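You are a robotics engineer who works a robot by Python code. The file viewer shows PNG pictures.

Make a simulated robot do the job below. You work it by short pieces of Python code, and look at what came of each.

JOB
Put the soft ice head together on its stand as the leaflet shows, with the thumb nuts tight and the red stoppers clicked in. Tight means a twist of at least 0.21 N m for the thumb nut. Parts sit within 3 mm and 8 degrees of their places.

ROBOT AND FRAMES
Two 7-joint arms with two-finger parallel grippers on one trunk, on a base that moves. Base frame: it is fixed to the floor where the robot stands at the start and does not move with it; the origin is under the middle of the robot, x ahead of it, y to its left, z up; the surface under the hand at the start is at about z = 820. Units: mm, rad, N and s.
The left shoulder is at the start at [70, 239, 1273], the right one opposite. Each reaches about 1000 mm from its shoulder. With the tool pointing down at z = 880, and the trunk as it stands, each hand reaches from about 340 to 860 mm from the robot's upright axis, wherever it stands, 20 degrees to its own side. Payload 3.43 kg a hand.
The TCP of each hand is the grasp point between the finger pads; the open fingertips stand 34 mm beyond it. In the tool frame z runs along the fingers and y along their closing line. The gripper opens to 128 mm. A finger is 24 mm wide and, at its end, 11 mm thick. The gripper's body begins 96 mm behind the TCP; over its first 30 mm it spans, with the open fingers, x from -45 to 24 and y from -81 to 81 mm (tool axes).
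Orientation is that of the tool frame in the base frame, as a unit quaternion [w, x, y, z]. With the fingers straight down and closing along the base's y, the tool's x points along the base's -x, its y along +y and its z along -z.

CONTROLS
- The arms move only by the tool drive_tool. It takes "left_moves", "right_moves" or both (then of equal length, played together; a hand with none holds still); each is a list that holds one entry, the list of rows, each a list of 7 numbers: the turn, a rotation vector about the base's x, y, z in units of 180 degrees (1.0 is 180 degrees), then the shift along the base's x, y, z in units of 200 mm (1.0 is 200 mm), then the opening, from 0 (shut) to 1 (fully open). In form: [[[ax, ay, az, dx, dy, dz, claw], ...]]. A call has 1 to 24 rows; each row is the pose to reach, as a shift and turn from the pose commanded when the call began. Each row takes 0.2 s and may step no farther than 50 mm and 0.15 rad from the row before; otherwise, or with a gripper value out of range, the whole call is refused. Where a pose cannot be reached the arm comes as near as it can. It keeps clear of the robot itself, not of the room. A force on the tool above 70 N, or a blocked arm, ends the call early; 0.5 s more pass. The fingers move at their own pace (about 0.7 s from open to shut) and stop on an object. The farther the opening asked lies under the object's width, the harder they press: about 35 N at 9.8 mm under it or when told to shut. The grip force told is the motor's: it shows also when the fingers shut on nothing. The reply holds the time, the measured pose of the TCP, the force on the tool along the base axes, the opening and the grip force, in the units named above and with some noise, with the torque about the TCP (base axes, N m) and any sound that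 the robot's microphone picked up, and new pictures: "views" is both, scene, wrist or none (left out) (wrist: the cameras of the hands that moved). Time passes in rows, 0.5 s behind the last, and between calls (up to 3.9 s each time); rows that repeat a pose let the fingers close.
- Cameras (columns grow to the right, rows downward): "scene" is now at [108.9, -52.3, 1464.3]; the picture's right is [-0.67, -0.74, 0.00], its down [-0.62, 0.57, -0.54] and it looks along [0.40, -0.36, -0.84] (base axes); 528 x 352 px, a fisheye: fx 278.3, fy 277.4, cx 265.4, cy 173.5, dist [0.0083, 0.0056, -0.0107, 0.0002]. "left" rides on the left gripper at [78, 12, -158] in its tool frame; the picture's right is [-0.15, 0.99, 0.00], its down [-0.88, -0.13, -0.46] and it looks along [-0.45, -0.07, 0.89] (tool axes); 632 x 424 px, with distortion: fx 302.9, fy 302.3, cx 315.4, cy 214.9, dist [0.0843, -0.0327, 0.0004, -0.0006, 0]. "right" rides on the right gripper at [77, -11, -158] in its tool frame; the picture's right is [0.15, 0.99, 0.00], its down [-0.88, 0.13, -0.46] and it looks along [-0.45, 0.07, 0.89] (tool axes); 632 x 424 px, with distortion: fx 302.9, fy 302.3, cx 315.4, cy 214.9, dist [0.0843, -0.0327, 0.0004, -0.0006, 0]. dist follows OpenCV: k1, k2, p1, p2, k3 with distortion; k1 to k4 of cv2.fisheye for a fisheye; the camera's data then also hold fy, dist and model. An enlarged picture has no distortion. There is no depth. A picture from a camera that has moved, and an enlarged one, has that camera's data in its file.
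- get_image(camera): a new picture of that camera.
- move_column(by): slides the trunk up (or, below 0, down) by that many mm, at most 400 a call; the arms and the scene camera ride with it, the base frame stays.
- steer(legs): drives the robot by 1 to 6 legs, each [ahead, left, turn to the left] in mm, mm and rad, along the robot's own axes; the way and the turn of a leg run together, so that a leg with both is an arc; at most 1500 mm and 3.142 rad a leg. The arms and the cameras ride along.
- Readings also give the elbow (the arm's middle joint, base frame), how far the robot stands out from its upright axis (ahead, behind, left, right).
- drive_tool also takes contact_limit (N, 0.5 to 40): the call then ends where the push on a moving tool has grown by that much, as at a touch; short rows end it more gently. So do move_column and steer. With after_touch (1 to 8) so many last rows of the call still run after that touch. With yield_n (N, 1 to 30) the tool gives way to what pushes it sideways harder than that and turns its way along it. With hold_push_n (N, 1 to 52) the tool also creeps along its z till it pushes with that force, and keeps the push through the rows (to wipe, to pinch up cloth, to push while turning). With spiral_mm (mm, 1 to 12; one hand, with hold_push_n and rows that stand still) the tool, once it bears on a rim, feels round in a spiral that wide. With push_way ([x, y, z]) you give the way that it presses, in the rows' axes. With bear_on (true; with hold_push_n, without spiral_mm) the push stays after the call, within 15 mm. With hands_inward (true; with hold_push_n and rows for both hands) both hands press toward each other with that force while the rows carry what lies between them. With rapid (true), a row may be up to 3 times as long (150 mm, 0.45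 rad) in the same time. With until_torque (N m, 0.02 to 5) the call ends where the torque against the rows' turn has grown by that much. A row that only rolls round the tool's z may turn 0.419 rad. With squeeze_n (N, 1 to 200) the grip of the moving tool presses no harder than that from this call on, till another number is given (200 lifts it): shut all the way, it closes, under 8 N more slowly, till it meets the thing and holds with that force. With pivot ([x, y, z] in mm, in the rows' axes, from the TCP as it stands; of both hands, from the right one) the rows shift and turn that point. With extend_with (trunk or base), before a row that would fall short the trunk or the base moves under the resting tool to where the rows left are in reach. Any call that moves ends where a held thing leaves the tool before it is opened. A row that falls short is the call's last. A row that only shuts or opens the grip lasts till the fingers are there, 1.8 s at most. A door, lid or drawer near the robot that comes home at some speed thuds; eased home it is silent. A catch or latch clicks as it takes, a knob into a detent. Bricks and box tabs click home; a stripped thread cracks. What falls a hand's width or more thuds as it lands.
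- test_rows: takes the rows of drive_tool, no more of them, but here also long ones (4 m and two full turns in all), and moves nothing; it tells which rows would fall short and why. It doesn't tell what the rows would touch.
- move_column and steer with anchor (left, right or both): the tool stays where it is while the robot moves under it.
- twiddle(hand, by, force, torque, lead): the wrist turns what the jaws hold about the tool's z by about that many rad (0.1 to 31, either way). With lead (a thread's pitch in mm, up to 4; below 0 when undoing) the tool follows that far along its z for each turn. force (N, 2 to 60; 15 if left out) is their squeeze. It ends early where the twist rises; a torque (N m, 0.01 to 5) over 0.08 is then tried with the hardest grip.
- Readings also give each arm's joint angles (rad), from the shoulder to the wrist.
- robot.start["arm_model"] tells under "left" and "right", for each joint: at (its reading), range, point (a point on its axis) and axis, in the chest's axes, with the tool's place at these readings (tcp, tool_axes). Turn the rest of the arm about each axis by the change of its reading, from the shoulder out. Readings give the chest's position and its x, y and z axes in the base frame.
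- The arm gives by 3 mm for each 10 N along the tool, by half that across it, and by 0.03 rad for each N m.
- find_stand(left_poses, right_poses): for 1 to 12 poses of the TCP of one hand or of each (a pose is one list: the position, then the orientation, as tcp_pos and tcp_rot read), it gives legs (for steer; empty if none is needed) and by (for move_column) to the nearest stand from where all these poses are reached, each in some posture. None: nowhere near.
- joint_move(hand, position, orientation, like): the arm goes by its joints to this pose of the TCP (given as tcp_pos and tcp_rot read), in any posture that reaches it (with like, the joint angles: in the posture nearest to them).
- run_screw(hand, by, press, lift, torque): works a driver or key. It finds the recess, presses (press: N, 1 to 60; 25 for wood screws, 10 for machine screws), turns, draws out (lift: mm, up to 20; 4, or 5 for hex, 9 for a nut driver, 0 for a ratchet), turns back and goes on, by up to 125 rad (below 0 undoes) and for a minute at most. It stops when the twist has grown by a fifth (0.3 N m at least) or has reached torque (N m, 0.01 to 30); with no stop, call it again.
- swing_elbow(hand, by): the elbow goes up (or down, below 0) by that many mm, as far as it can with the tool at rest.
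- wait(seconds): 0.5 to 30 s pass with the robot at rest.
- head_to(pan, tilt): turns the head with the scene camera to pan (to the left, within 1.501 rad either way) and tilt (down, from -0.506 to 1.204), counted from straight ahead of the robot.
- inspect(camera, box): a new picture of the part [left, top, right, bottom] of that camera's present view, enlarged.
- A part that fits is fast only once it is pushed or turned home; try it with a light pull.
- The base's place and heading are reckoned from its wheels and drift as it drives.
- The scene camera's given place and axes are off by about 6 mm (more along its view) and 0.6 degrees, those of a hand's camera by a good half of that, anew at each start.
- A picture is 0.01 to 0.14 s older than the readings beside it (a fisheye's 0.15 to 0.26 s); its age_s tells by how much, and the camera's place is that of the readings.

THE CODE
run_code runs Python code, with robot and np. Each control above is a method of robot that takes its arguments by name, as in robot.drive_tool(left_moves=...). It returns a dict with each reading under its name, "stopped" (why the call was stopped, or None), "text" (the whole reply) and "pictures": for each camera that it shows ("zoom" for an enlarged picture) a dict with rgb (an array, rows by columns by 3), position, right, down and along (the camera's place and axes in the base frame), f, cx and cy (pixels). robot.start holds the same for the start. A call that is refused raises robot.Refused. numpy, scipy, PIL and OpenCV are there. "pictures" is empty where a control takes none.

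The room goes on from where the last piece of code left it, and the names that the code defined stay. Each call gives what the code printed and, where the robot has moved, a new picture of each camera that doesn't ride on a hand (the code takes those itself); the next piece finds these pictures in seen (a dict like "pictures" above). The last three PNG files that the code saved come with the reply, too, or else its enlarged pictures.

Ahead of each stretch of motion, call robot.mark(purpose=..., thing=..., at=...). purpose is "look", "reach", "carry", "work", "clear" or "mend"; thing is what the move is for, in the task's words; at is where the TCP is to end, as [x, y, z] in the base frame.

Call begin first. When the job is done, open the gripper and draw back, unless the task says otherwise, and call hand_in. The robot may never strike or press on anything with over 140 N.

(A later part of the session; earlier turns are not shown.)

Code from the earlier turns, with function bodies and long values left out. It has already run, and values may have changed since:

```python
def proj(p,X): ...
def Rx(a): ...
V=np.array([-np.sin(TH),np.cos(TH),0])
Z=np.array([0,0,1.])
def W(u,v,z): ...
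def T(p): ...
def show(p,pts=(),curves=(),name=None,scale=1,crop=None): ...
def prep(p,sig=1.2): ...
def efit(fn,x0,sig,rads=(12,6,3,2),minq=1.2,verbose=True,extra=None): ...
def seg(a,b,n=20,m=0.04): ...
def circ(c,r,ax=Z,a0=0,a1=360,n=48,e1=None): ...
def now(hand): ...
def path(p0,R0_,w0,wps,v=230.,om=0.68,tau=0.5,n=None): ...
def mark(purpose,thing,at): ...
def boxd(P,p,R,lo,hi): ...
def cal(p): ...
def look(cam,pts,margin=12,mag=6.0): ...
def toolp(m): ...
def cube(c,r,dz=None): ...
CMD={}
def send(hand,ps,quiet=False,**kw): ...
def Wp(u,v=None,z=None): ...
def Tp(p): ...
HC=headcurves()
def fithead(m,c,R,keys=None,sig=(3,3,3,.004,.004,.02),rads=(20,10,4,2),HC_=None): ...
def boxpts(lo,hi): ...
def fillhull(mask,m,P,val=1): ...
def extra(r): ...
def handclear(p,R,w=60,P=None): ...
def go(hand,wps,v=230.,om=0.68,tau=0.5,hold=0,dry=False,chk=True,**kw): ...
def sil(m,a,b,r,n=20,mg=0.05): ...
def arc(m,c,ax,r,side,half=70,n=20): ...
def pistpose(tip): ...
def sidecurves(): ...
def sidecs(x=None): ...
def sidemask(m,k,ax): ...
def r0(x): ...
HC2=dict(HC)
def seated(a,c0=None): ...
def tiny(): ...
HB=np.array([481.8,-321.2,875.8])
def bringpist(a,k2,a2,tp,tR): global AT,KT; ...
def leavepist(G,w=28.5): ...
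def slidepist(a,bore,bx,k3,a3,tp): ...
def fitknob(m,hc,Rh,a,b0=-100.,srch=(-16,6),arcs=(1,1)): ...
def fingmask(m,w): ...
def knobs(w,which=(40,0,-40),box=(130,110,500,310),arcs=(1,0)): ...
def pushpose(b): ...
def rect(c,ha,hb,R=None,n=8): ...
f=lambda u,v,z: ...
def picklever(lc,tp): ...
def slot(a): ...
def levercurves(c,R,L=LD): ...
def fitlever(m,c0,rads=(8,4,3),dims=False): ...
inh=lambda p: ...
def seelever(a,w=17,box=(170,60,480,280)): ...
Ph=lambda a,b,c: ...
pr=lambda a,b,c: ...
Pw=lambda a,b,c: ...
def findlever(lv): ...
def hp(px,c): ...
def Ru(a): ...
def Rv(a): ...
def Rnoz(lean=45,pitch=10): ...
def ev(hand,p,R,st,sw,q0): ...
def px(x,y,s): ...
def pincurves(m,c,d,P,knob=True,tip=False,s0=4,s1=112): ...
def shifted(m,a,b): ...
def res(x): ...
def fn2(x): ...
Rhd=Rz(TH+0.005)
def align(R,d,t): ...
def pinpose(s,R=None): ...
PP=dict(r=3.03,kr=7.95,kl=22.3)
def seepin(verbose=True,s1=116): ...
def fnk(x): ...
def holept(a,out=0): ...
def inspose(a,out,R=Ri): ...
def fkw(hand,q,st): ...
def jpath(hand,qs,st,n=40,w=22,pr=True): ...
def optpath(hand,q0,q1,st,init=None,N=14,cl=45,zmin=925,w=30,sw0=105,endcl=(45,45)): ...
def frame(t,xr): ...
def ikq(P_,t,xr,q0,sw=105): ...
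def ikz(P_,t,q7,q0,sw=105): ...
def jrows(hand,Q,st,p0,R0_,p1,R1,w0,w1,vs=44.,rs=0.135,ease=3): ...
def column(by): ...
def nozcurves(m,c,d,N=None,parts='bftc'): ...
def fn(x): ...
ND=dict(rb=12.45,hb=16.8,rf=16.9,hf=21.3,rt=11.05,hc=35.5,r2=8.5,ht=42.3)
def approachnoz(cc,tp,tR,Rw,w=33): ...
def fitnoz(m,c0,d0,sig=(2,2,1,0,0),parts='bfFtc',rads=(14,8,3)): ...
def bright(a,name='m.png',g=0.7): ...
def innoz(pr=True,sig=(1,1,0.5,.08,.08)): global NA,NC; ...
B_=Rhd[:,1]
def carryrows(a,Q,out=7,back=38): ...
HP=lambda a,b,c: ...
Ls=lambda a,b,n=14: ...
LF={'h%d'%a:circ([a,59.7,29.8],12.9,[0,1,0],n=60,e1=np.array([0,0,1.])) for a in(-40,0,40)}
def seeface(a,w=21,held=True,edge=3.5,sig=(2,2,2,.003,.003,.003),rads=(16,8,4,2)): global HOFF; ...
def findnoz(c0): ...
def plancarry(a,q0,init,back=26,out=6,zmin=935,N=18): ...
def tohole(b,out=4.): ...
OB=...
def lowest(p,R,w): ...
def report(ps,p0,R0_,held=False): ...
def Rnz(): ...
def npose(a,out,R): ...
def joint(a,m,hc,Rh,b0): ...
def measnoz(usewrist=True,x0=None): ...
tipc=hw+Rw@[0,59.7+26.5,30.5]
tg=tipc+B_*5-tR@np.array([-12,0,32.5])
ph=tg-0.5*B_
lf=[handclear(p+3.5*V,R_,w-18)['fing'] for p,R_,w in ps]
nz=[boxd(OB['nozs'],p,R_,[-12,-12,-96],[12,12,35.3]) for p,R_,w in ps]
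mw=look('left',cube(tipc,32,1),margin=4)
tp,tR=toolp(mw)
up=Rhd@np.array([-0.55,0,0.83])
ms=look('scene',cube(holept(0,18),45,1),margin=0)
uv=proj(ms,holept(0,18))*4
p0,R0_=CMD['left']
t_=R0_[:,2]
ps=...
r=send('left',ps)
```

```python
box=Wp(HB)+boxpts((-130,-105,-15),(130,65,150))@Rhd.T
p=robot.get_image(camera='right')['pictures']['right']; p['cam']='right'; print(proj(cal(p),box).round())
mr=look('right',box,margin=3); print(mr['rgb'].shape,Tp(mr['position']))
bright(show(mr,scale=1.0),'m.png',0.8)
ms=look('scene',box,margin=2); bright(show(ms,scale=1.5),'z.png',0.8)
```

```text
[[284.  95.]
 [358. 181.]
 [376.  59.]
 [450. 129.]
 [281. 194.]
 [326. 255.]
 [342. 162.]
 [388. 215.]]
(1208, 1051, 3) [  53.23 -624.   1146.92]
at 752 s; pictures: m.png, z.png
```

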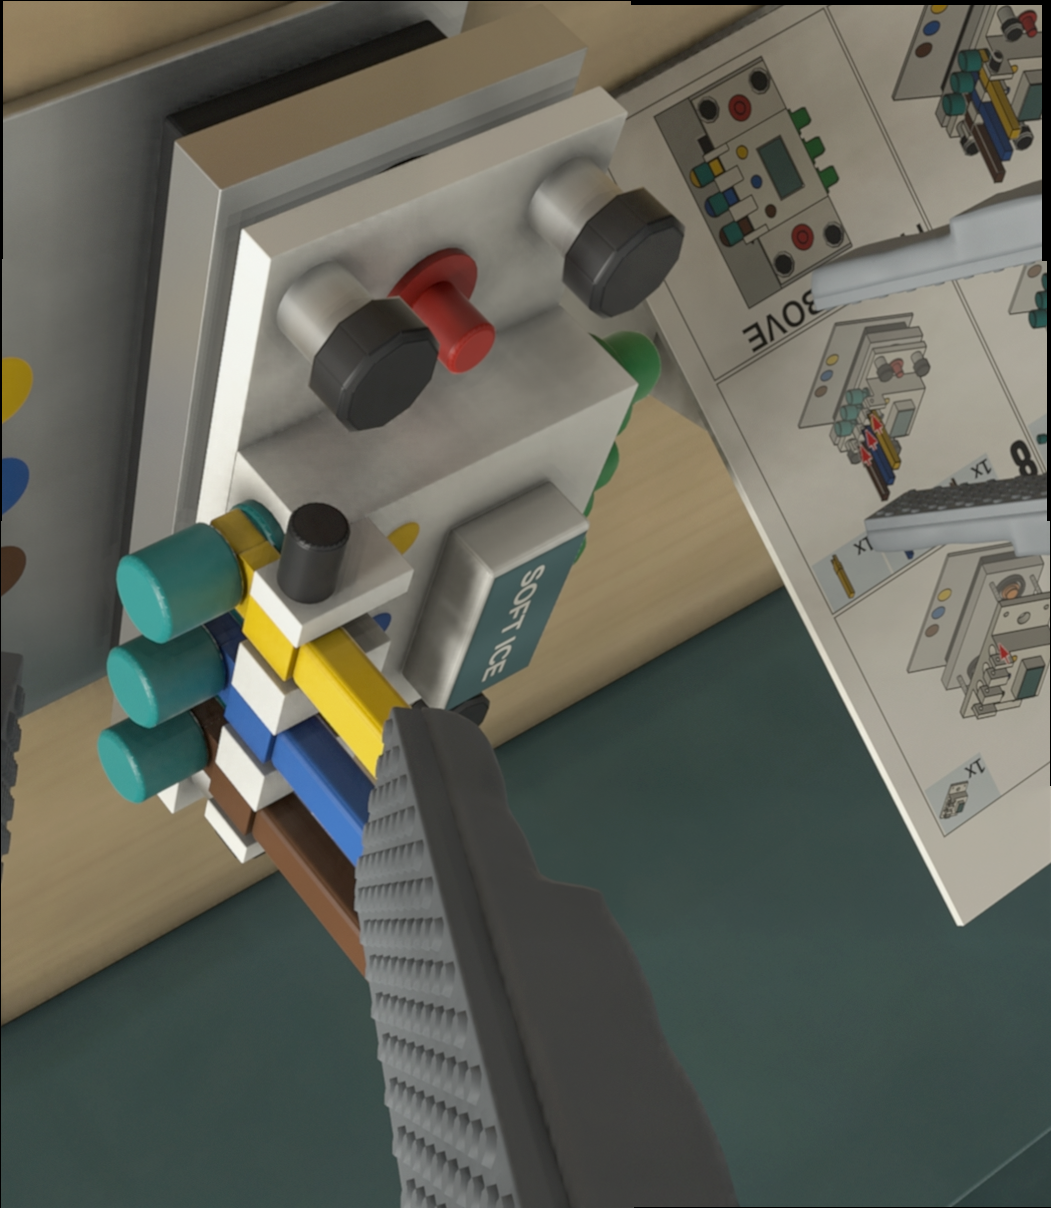

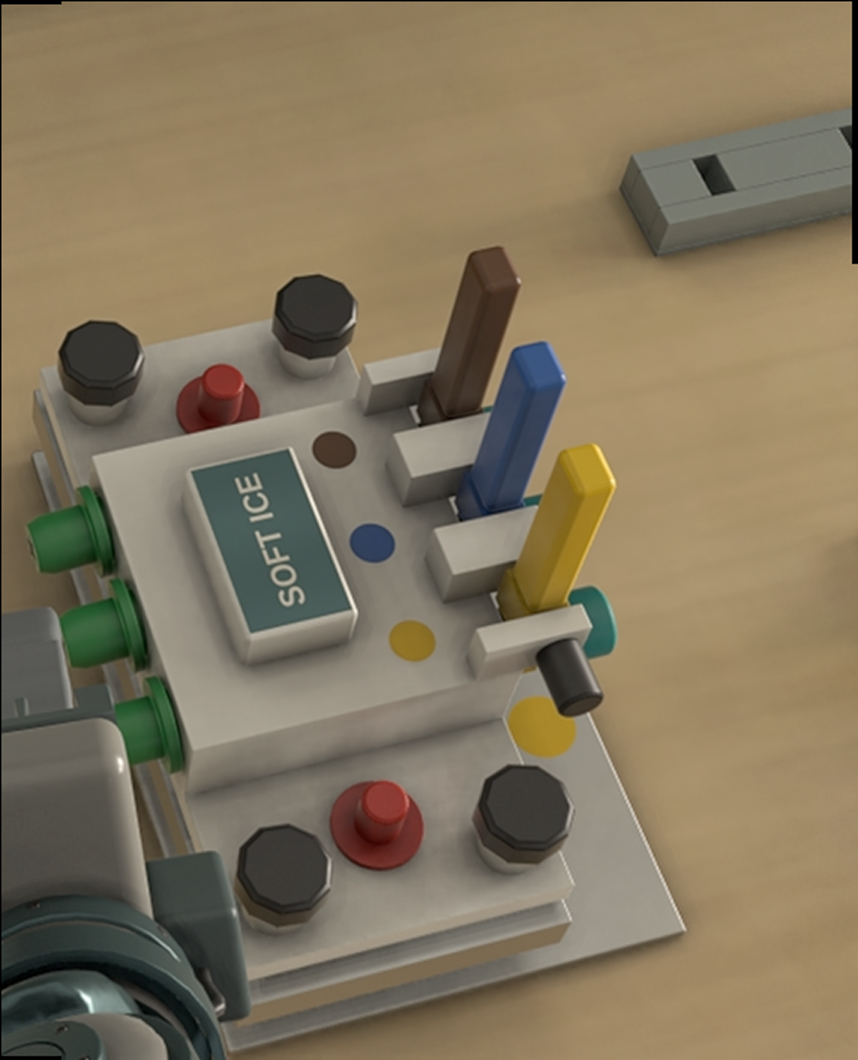

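```python
prep(mr); prep(ms); mr['mask']=fingmask(mr,40)
HR={**HC2,**LF,'pf0':Ls([-124.7,-57.7,0],[-124.7,59.7,0],30),'ftop':Ls([-59.5,-35,48.3],[-59.5,59.7,48.3],30),'s1':Ls([-124.7,-57.7,12],[-60,-57.7,12],20),'s0':Ls([-124.7,-57.7,0],[-60,-57.7,0],20),'rv':Ls([-59.5,-57.7,12],[-59.5,-57.7,30],8)}
hr,Rr,cs=fithead(mr,Wp(HB)+W(0,-2,0),Rhd,keys=['end-1','pf0','ftop','s1','s0','rv','side2','e4','g0-','g0f','lugg-1','lab-1','labb','top'],HC_=HR,sig=(3,3,3,.003,.003,.004),rads=(16,8,4,2))
hs,Rs_,cs2=fithead(ms,Wp(HB)+W(0,-2.6,0),Rhd,keys=['dot0','dot1','dot2','lab-1','lab1','labf','labb','top','ft','bt','g0-','g0+','g0f'],HC_={**HC,**LF},sig=(3,3,0.3,.001,.001,.003),rads=(14,6,3,2))
for a in(40,0,-40):
    def fn(x):
        c=hr+Rr@[a+x[1],-100.1+x[0],29.6+x[2]]; d=Rr[:,1]; return [(mr,arc(mr,c+d*1.0,d,12.2,-1,80,24))]+[(mr,k) for k in sil(mr,c+d*3,c+d*16,12.4,8)]
    x=efit(fn,np.zeros(3),[3,.3,.3],rads=(10,5,3),minq=0.5,verbose=False); print('piston',a,'end off',x.round(2),efit.per); cs+=[k[1] for k in fn(x)]
    def fl(x):
        R=Rs_@Rx(x[0]); c=hs+Rs_@[a+x[1],-67.8,58]; P=lambda a_,b_,z_: c+R@[a_,b_,z_]
        return [(ms,k) for k in(seg(P(8.3,6.4,15),P(8.3,6.4,82),24),seg(P(-8.3,-6.4,15),P(-8.3,-6.4,82),24),seg(P(8.4,-5,84.5),P(8.4,5,84.5),8))]
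    x=efit(fl,np.zeros(2),[.06,.5],rads=(10,5,3),minq=0.5,verbose=False); print('lever',a,'lean deg %.1f'%np.rad2deg(x[0]),efit.per); cs2+=[k[1] for k in fl(x)]
def fk_(x): return [(ms,k) for k in pincurves(ms,hs+Rs_@[-59.7+x[0],-67.8+x[1],57.6],Rs_[:,0],dict(PP,kl=22))[2:]]
x=efit(fk_,np.zeros(2),[2,.5],rads=(6,3),minq=0.5,verbose=False); print('pin knob off',x.round(2),efit.per); cs2+=[k[1] for k in fk_(x)]
bright(show(mr,curves=cs,scale=1.5,crop=(80,80,1150,1400)),'m.png',0.8); bright(show(ms,curves=cs2,scale=3,crop=(650,450,1350,1500)),'z.png',0.8)
```

```text
edges 122 of 266 median px 0.15
head [ 482.73 -320.87  875.99] yaw 0.24 tilt mrad [-0.02 -0.16] sd [0.26 0.29 0.18 0.94 1.34 1.36]
edges 151 of 262 median px 0.38
head [ 481.56 -323.7   875.97] yaw 0.24 tilt mrad [-0.38 -0.32] sd [0.18 0.13 0.29 0.98 0.94 1.56]
piston 40 end off [-0.34  0.07  0.13] [(13, 24), (3, 8), (8, 8)]
lever 40 lean deg -0.8 [(7, 24), (14, 24), (7, 8)]
piston 0 end off [0.1  0.03 0.09] [(16, 24), (4, 8), (7, 8)]
lever 0 lean deg -0.2 [(20, 24), (0, 24), (7, 8)]
piston -40 end off [ 0.34 -0.09 -0.1 ] [(17, 24), (7, 8), (4, 8)]
lever -40 lean deg -2.1 [(5, 24), (13, 24), (7, 8)]
pin knob off [0.07 0.04] [(9, 10), (2, 10), (10, 14), (13, 16)]
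at 752 s; pictures: m.png, z.png
```

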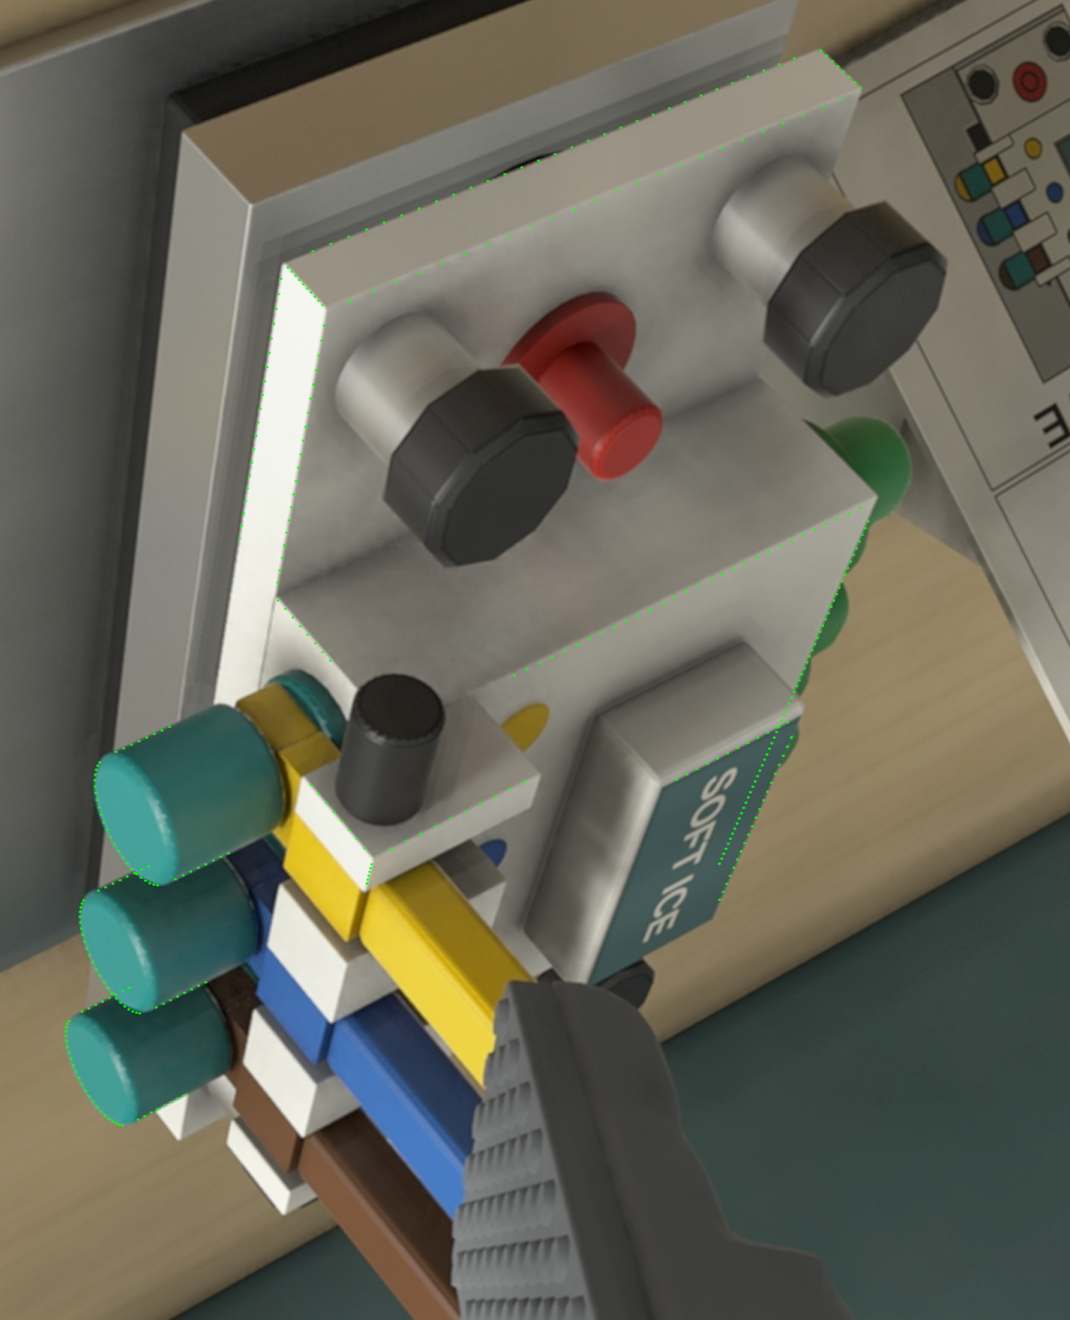

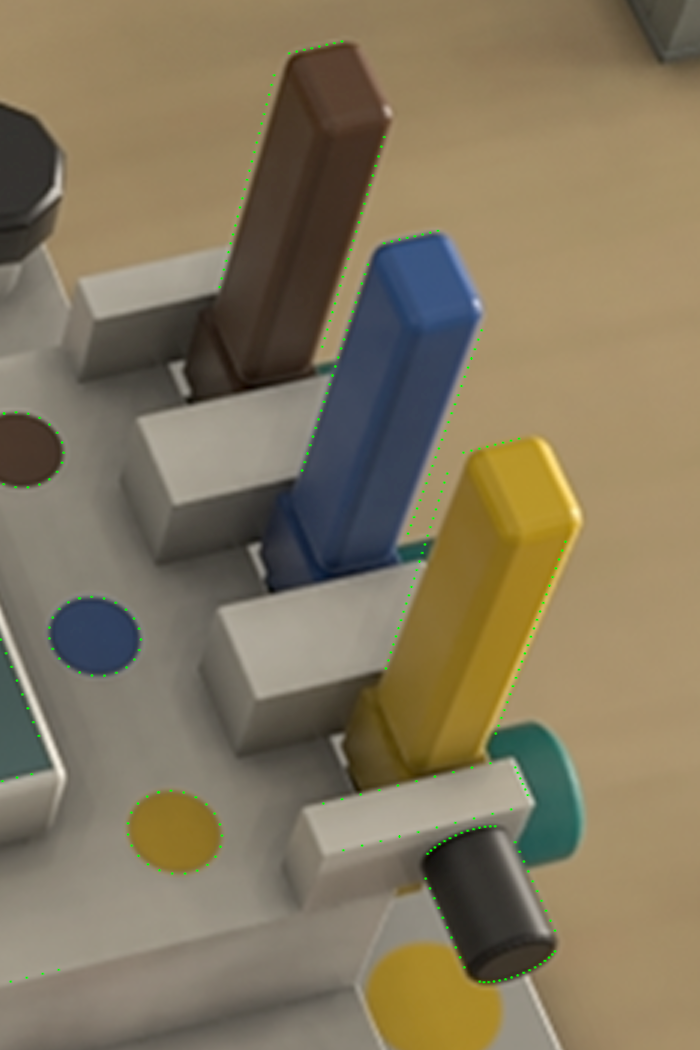

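```python
Rf=Rnoz(35,15); pf=Wp(345,-80,990)
wps=[(pf,Rf,90,150)]
ps=go('left',wps,dry=True); print([int(min(handclear(p+4*V,R_,w).values())) for p,R_,w in ps])
mark('clear','soft ice head',pf)
r=go('left',wps)
ms=look('scene',Wp(HB)+boxpts((-130,-105,-15),(130,95,150))@Rhd.T,margin=4); bright(show(ms,scale=1.4),'m.png',0.8)
res4,views4=measnoz(False)
print(r['left_gripper_width'],r['right_gripper_width'],r['left_ft_force'],r['right_ft_force'])
bright(show(ms,scale=1.4),'m.png',0.8)
```

```text
7 rows: every row is in reach
[68, 70, 72, 75, 78, 79, 80]
left t=754.0 tcp [344.9 -80.9 989.1] F [ 0.8 -0.2 -0.1] M [0.02 0.02 0.  ] w 90.2 g 0.0
   at [345.  -82.1 990. ] off [-0.  -2.1 -0. ] rot mrad [-7.6 -2.6 -4.5] q [ 0.17  0.47 -1.21  2.4  -0.21 -1.61 -0.3 ]
edges 131 of 236 median px 0.33
head [ 481.47 -323.44  875.97] yaw 0.23 tilt mrad [-0.26 -0.08] sd [0.18 0.13 0.29 0.98 0.95 1.67]
40 flange centre off [ 0.28  0.5  -0.05] tilt deg [ 0.7 -5.5] edges 53
0 flange centre off [ 0.28  0.19 -0.05] tilt deg [-0.6 -6.5] edges 50
-40 flange centre off [ 0.07 -0.48 -0.24] tilt deg [ 0.4 -1.2] edges 39
90.2 40.3 [0.7, -0.5, -0.1] [-0.9, -0.2, -1.0]
at 754 s; pictures: scene, z.png, m.png
```

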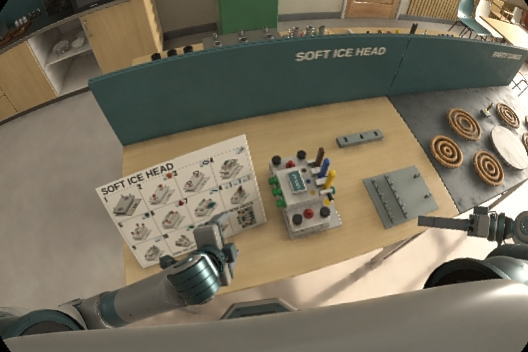

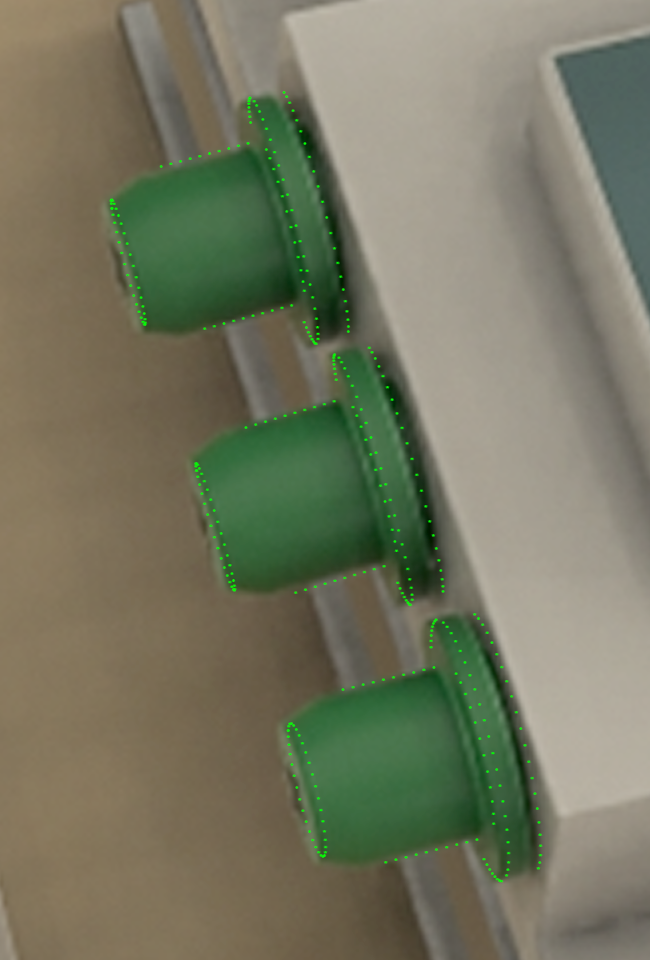

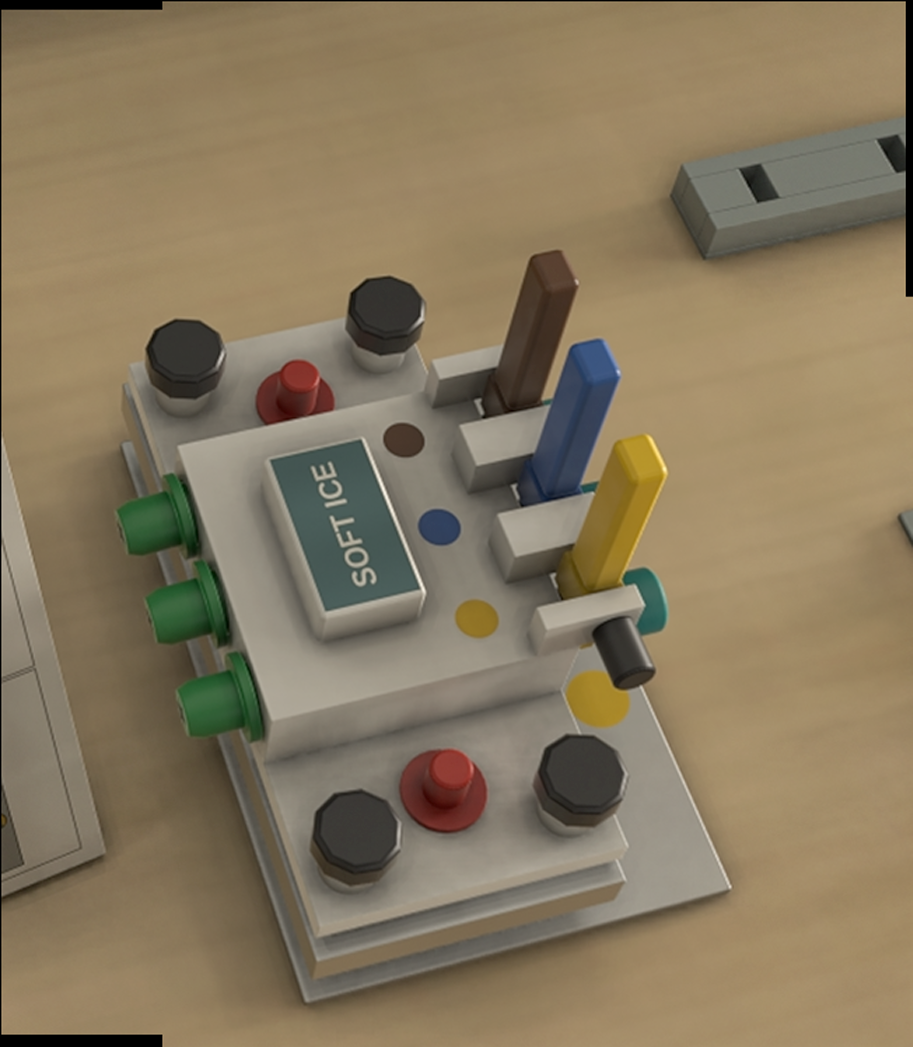

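```python
mw=look('left',[holept(a_,h_)+W(0,-3,0)+d_ for a_ in(-130,130) for h_ in(-30,30) for d_ in(40*Z,-35*Z)],margin=2); prep(mw); fm=fingmask(mw,90); mk=fm.astype(np.uint8)
for aa in(-40,0,40):
    for h0,h1,r_ in((0,7,19),(4,28,13)): fillhull(mk,mw,np.vstack([circ(holept(aa,h_)+W(0,-3,0),r_,B_) for h_ in(h0,h1)]),0)
mw['mask']=mk>0
hw,Rw,cs=fithead(mw,Wp(HB)+W(0,-3,0),Rhd,keys=[k for k in LF if k[0]!='h']+['dot0','dot1','dot2'],HC_={**HC,**LF},sig=(3,3,3,.003,.003,.003),rads=(20,10,4,2)); mw['mask']=fm
cs=[]; ms_,hs,Rs_=views4[0]
for a in(40,0,-40):
    def fn(x):
        d=np.array([x[3],1,x[4]]); d/=np.linalg.norm(d); c=np.array([a,59.7,29.8])+x[:3]-ND['hb']*d
        return [(m,k) for m,h_,R_ in((mw,hw,Rw),(ms_,hs,Rs_)) for k in nozcurves(m,h_+R_@c,R_@d,None,'fFtc')]
    x=efit(fn,np.array([0,1.,-.3,0,-.06]),[.6,2,.6,.03,.05],rads=(8,5,3,2),minq=0.35,verbose=False); print(a,x[:3].round(2),np.rad2deg(x[3:]).round(1),sum(p[0] for p in efit.per)); cs+=[k[1] for k in fn(x) if k[0] is mw]
bright(show(mw,curves=cs,scale=1.2),'m.png',0.8)
```

```text
edges 76 of 524 median px 0.11
head [ 480.83 -325.38  876.09] yaw 0.31 tilt mrad [-2.41  3.36] sd [0.23 0.33 0.17 1.83 1.3  1.62]
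40 [ 0.4   0.67 -0.12] [ 0.6 -5.9] 63
0 [ 1.27  1.2  -0.57] [-0.  -4.6] 113
-40 [ 1.08  0.56 -0.38] [ 0.  -2.6] 134
at 754 s; pictures: m.png
```

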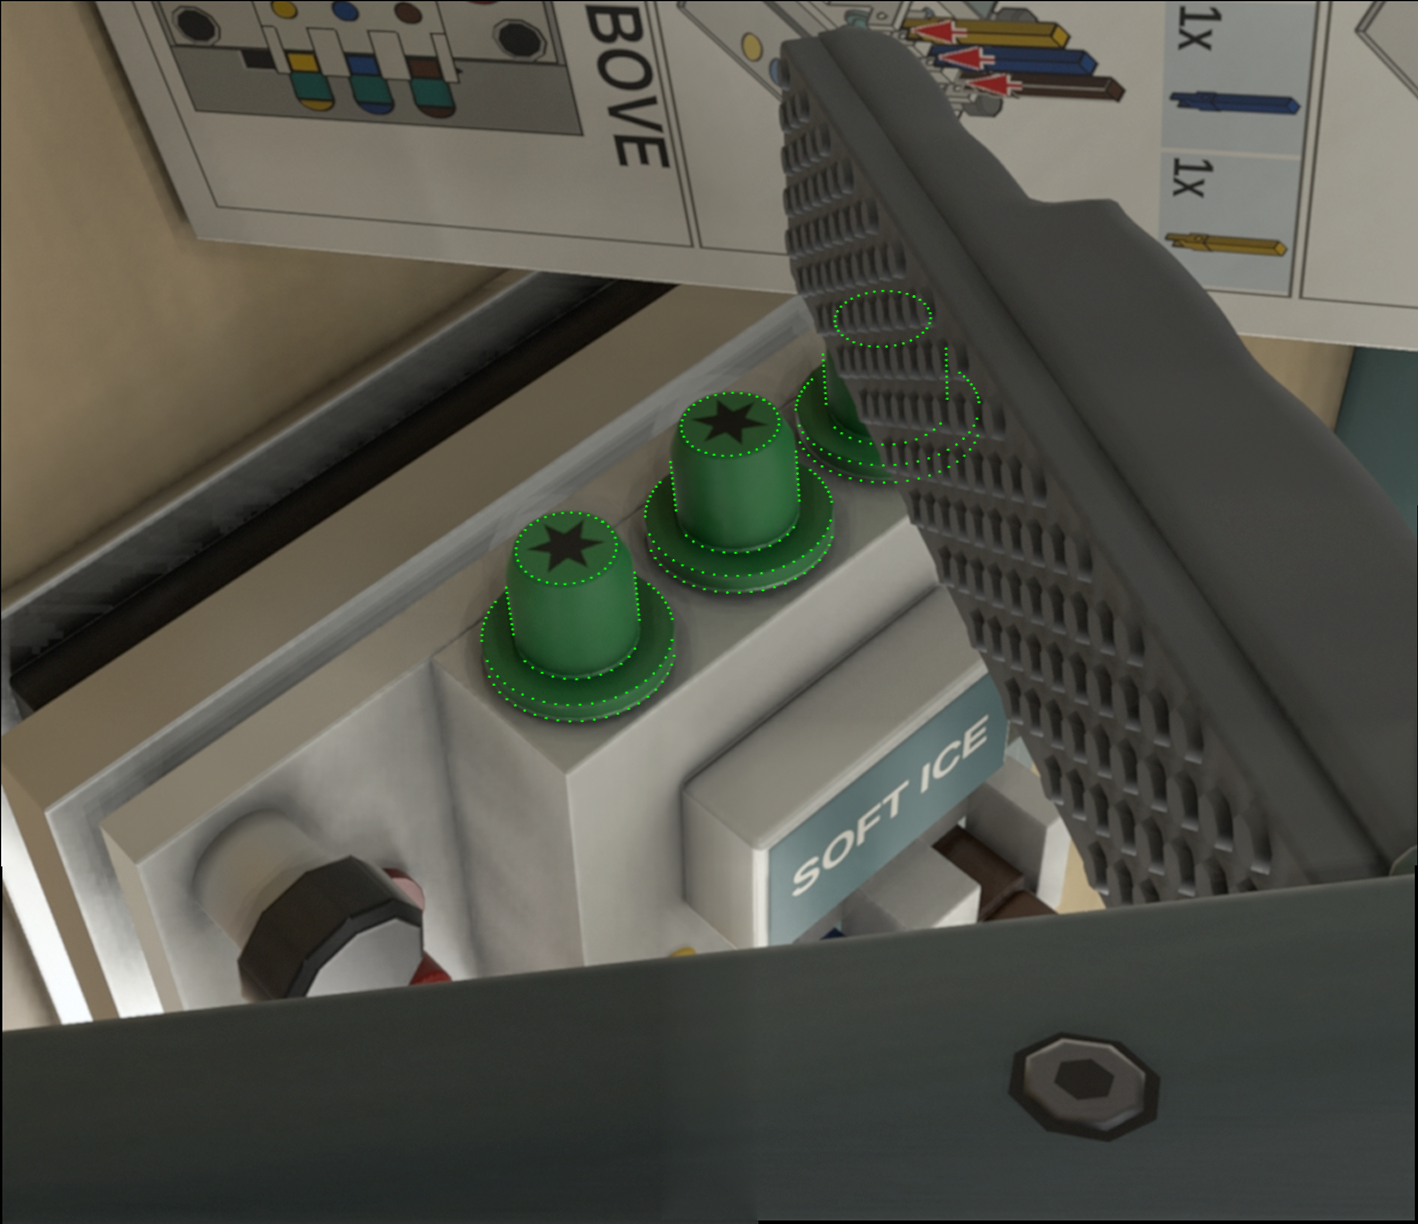

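Request:
hand_in()

```text
Handed in.
```

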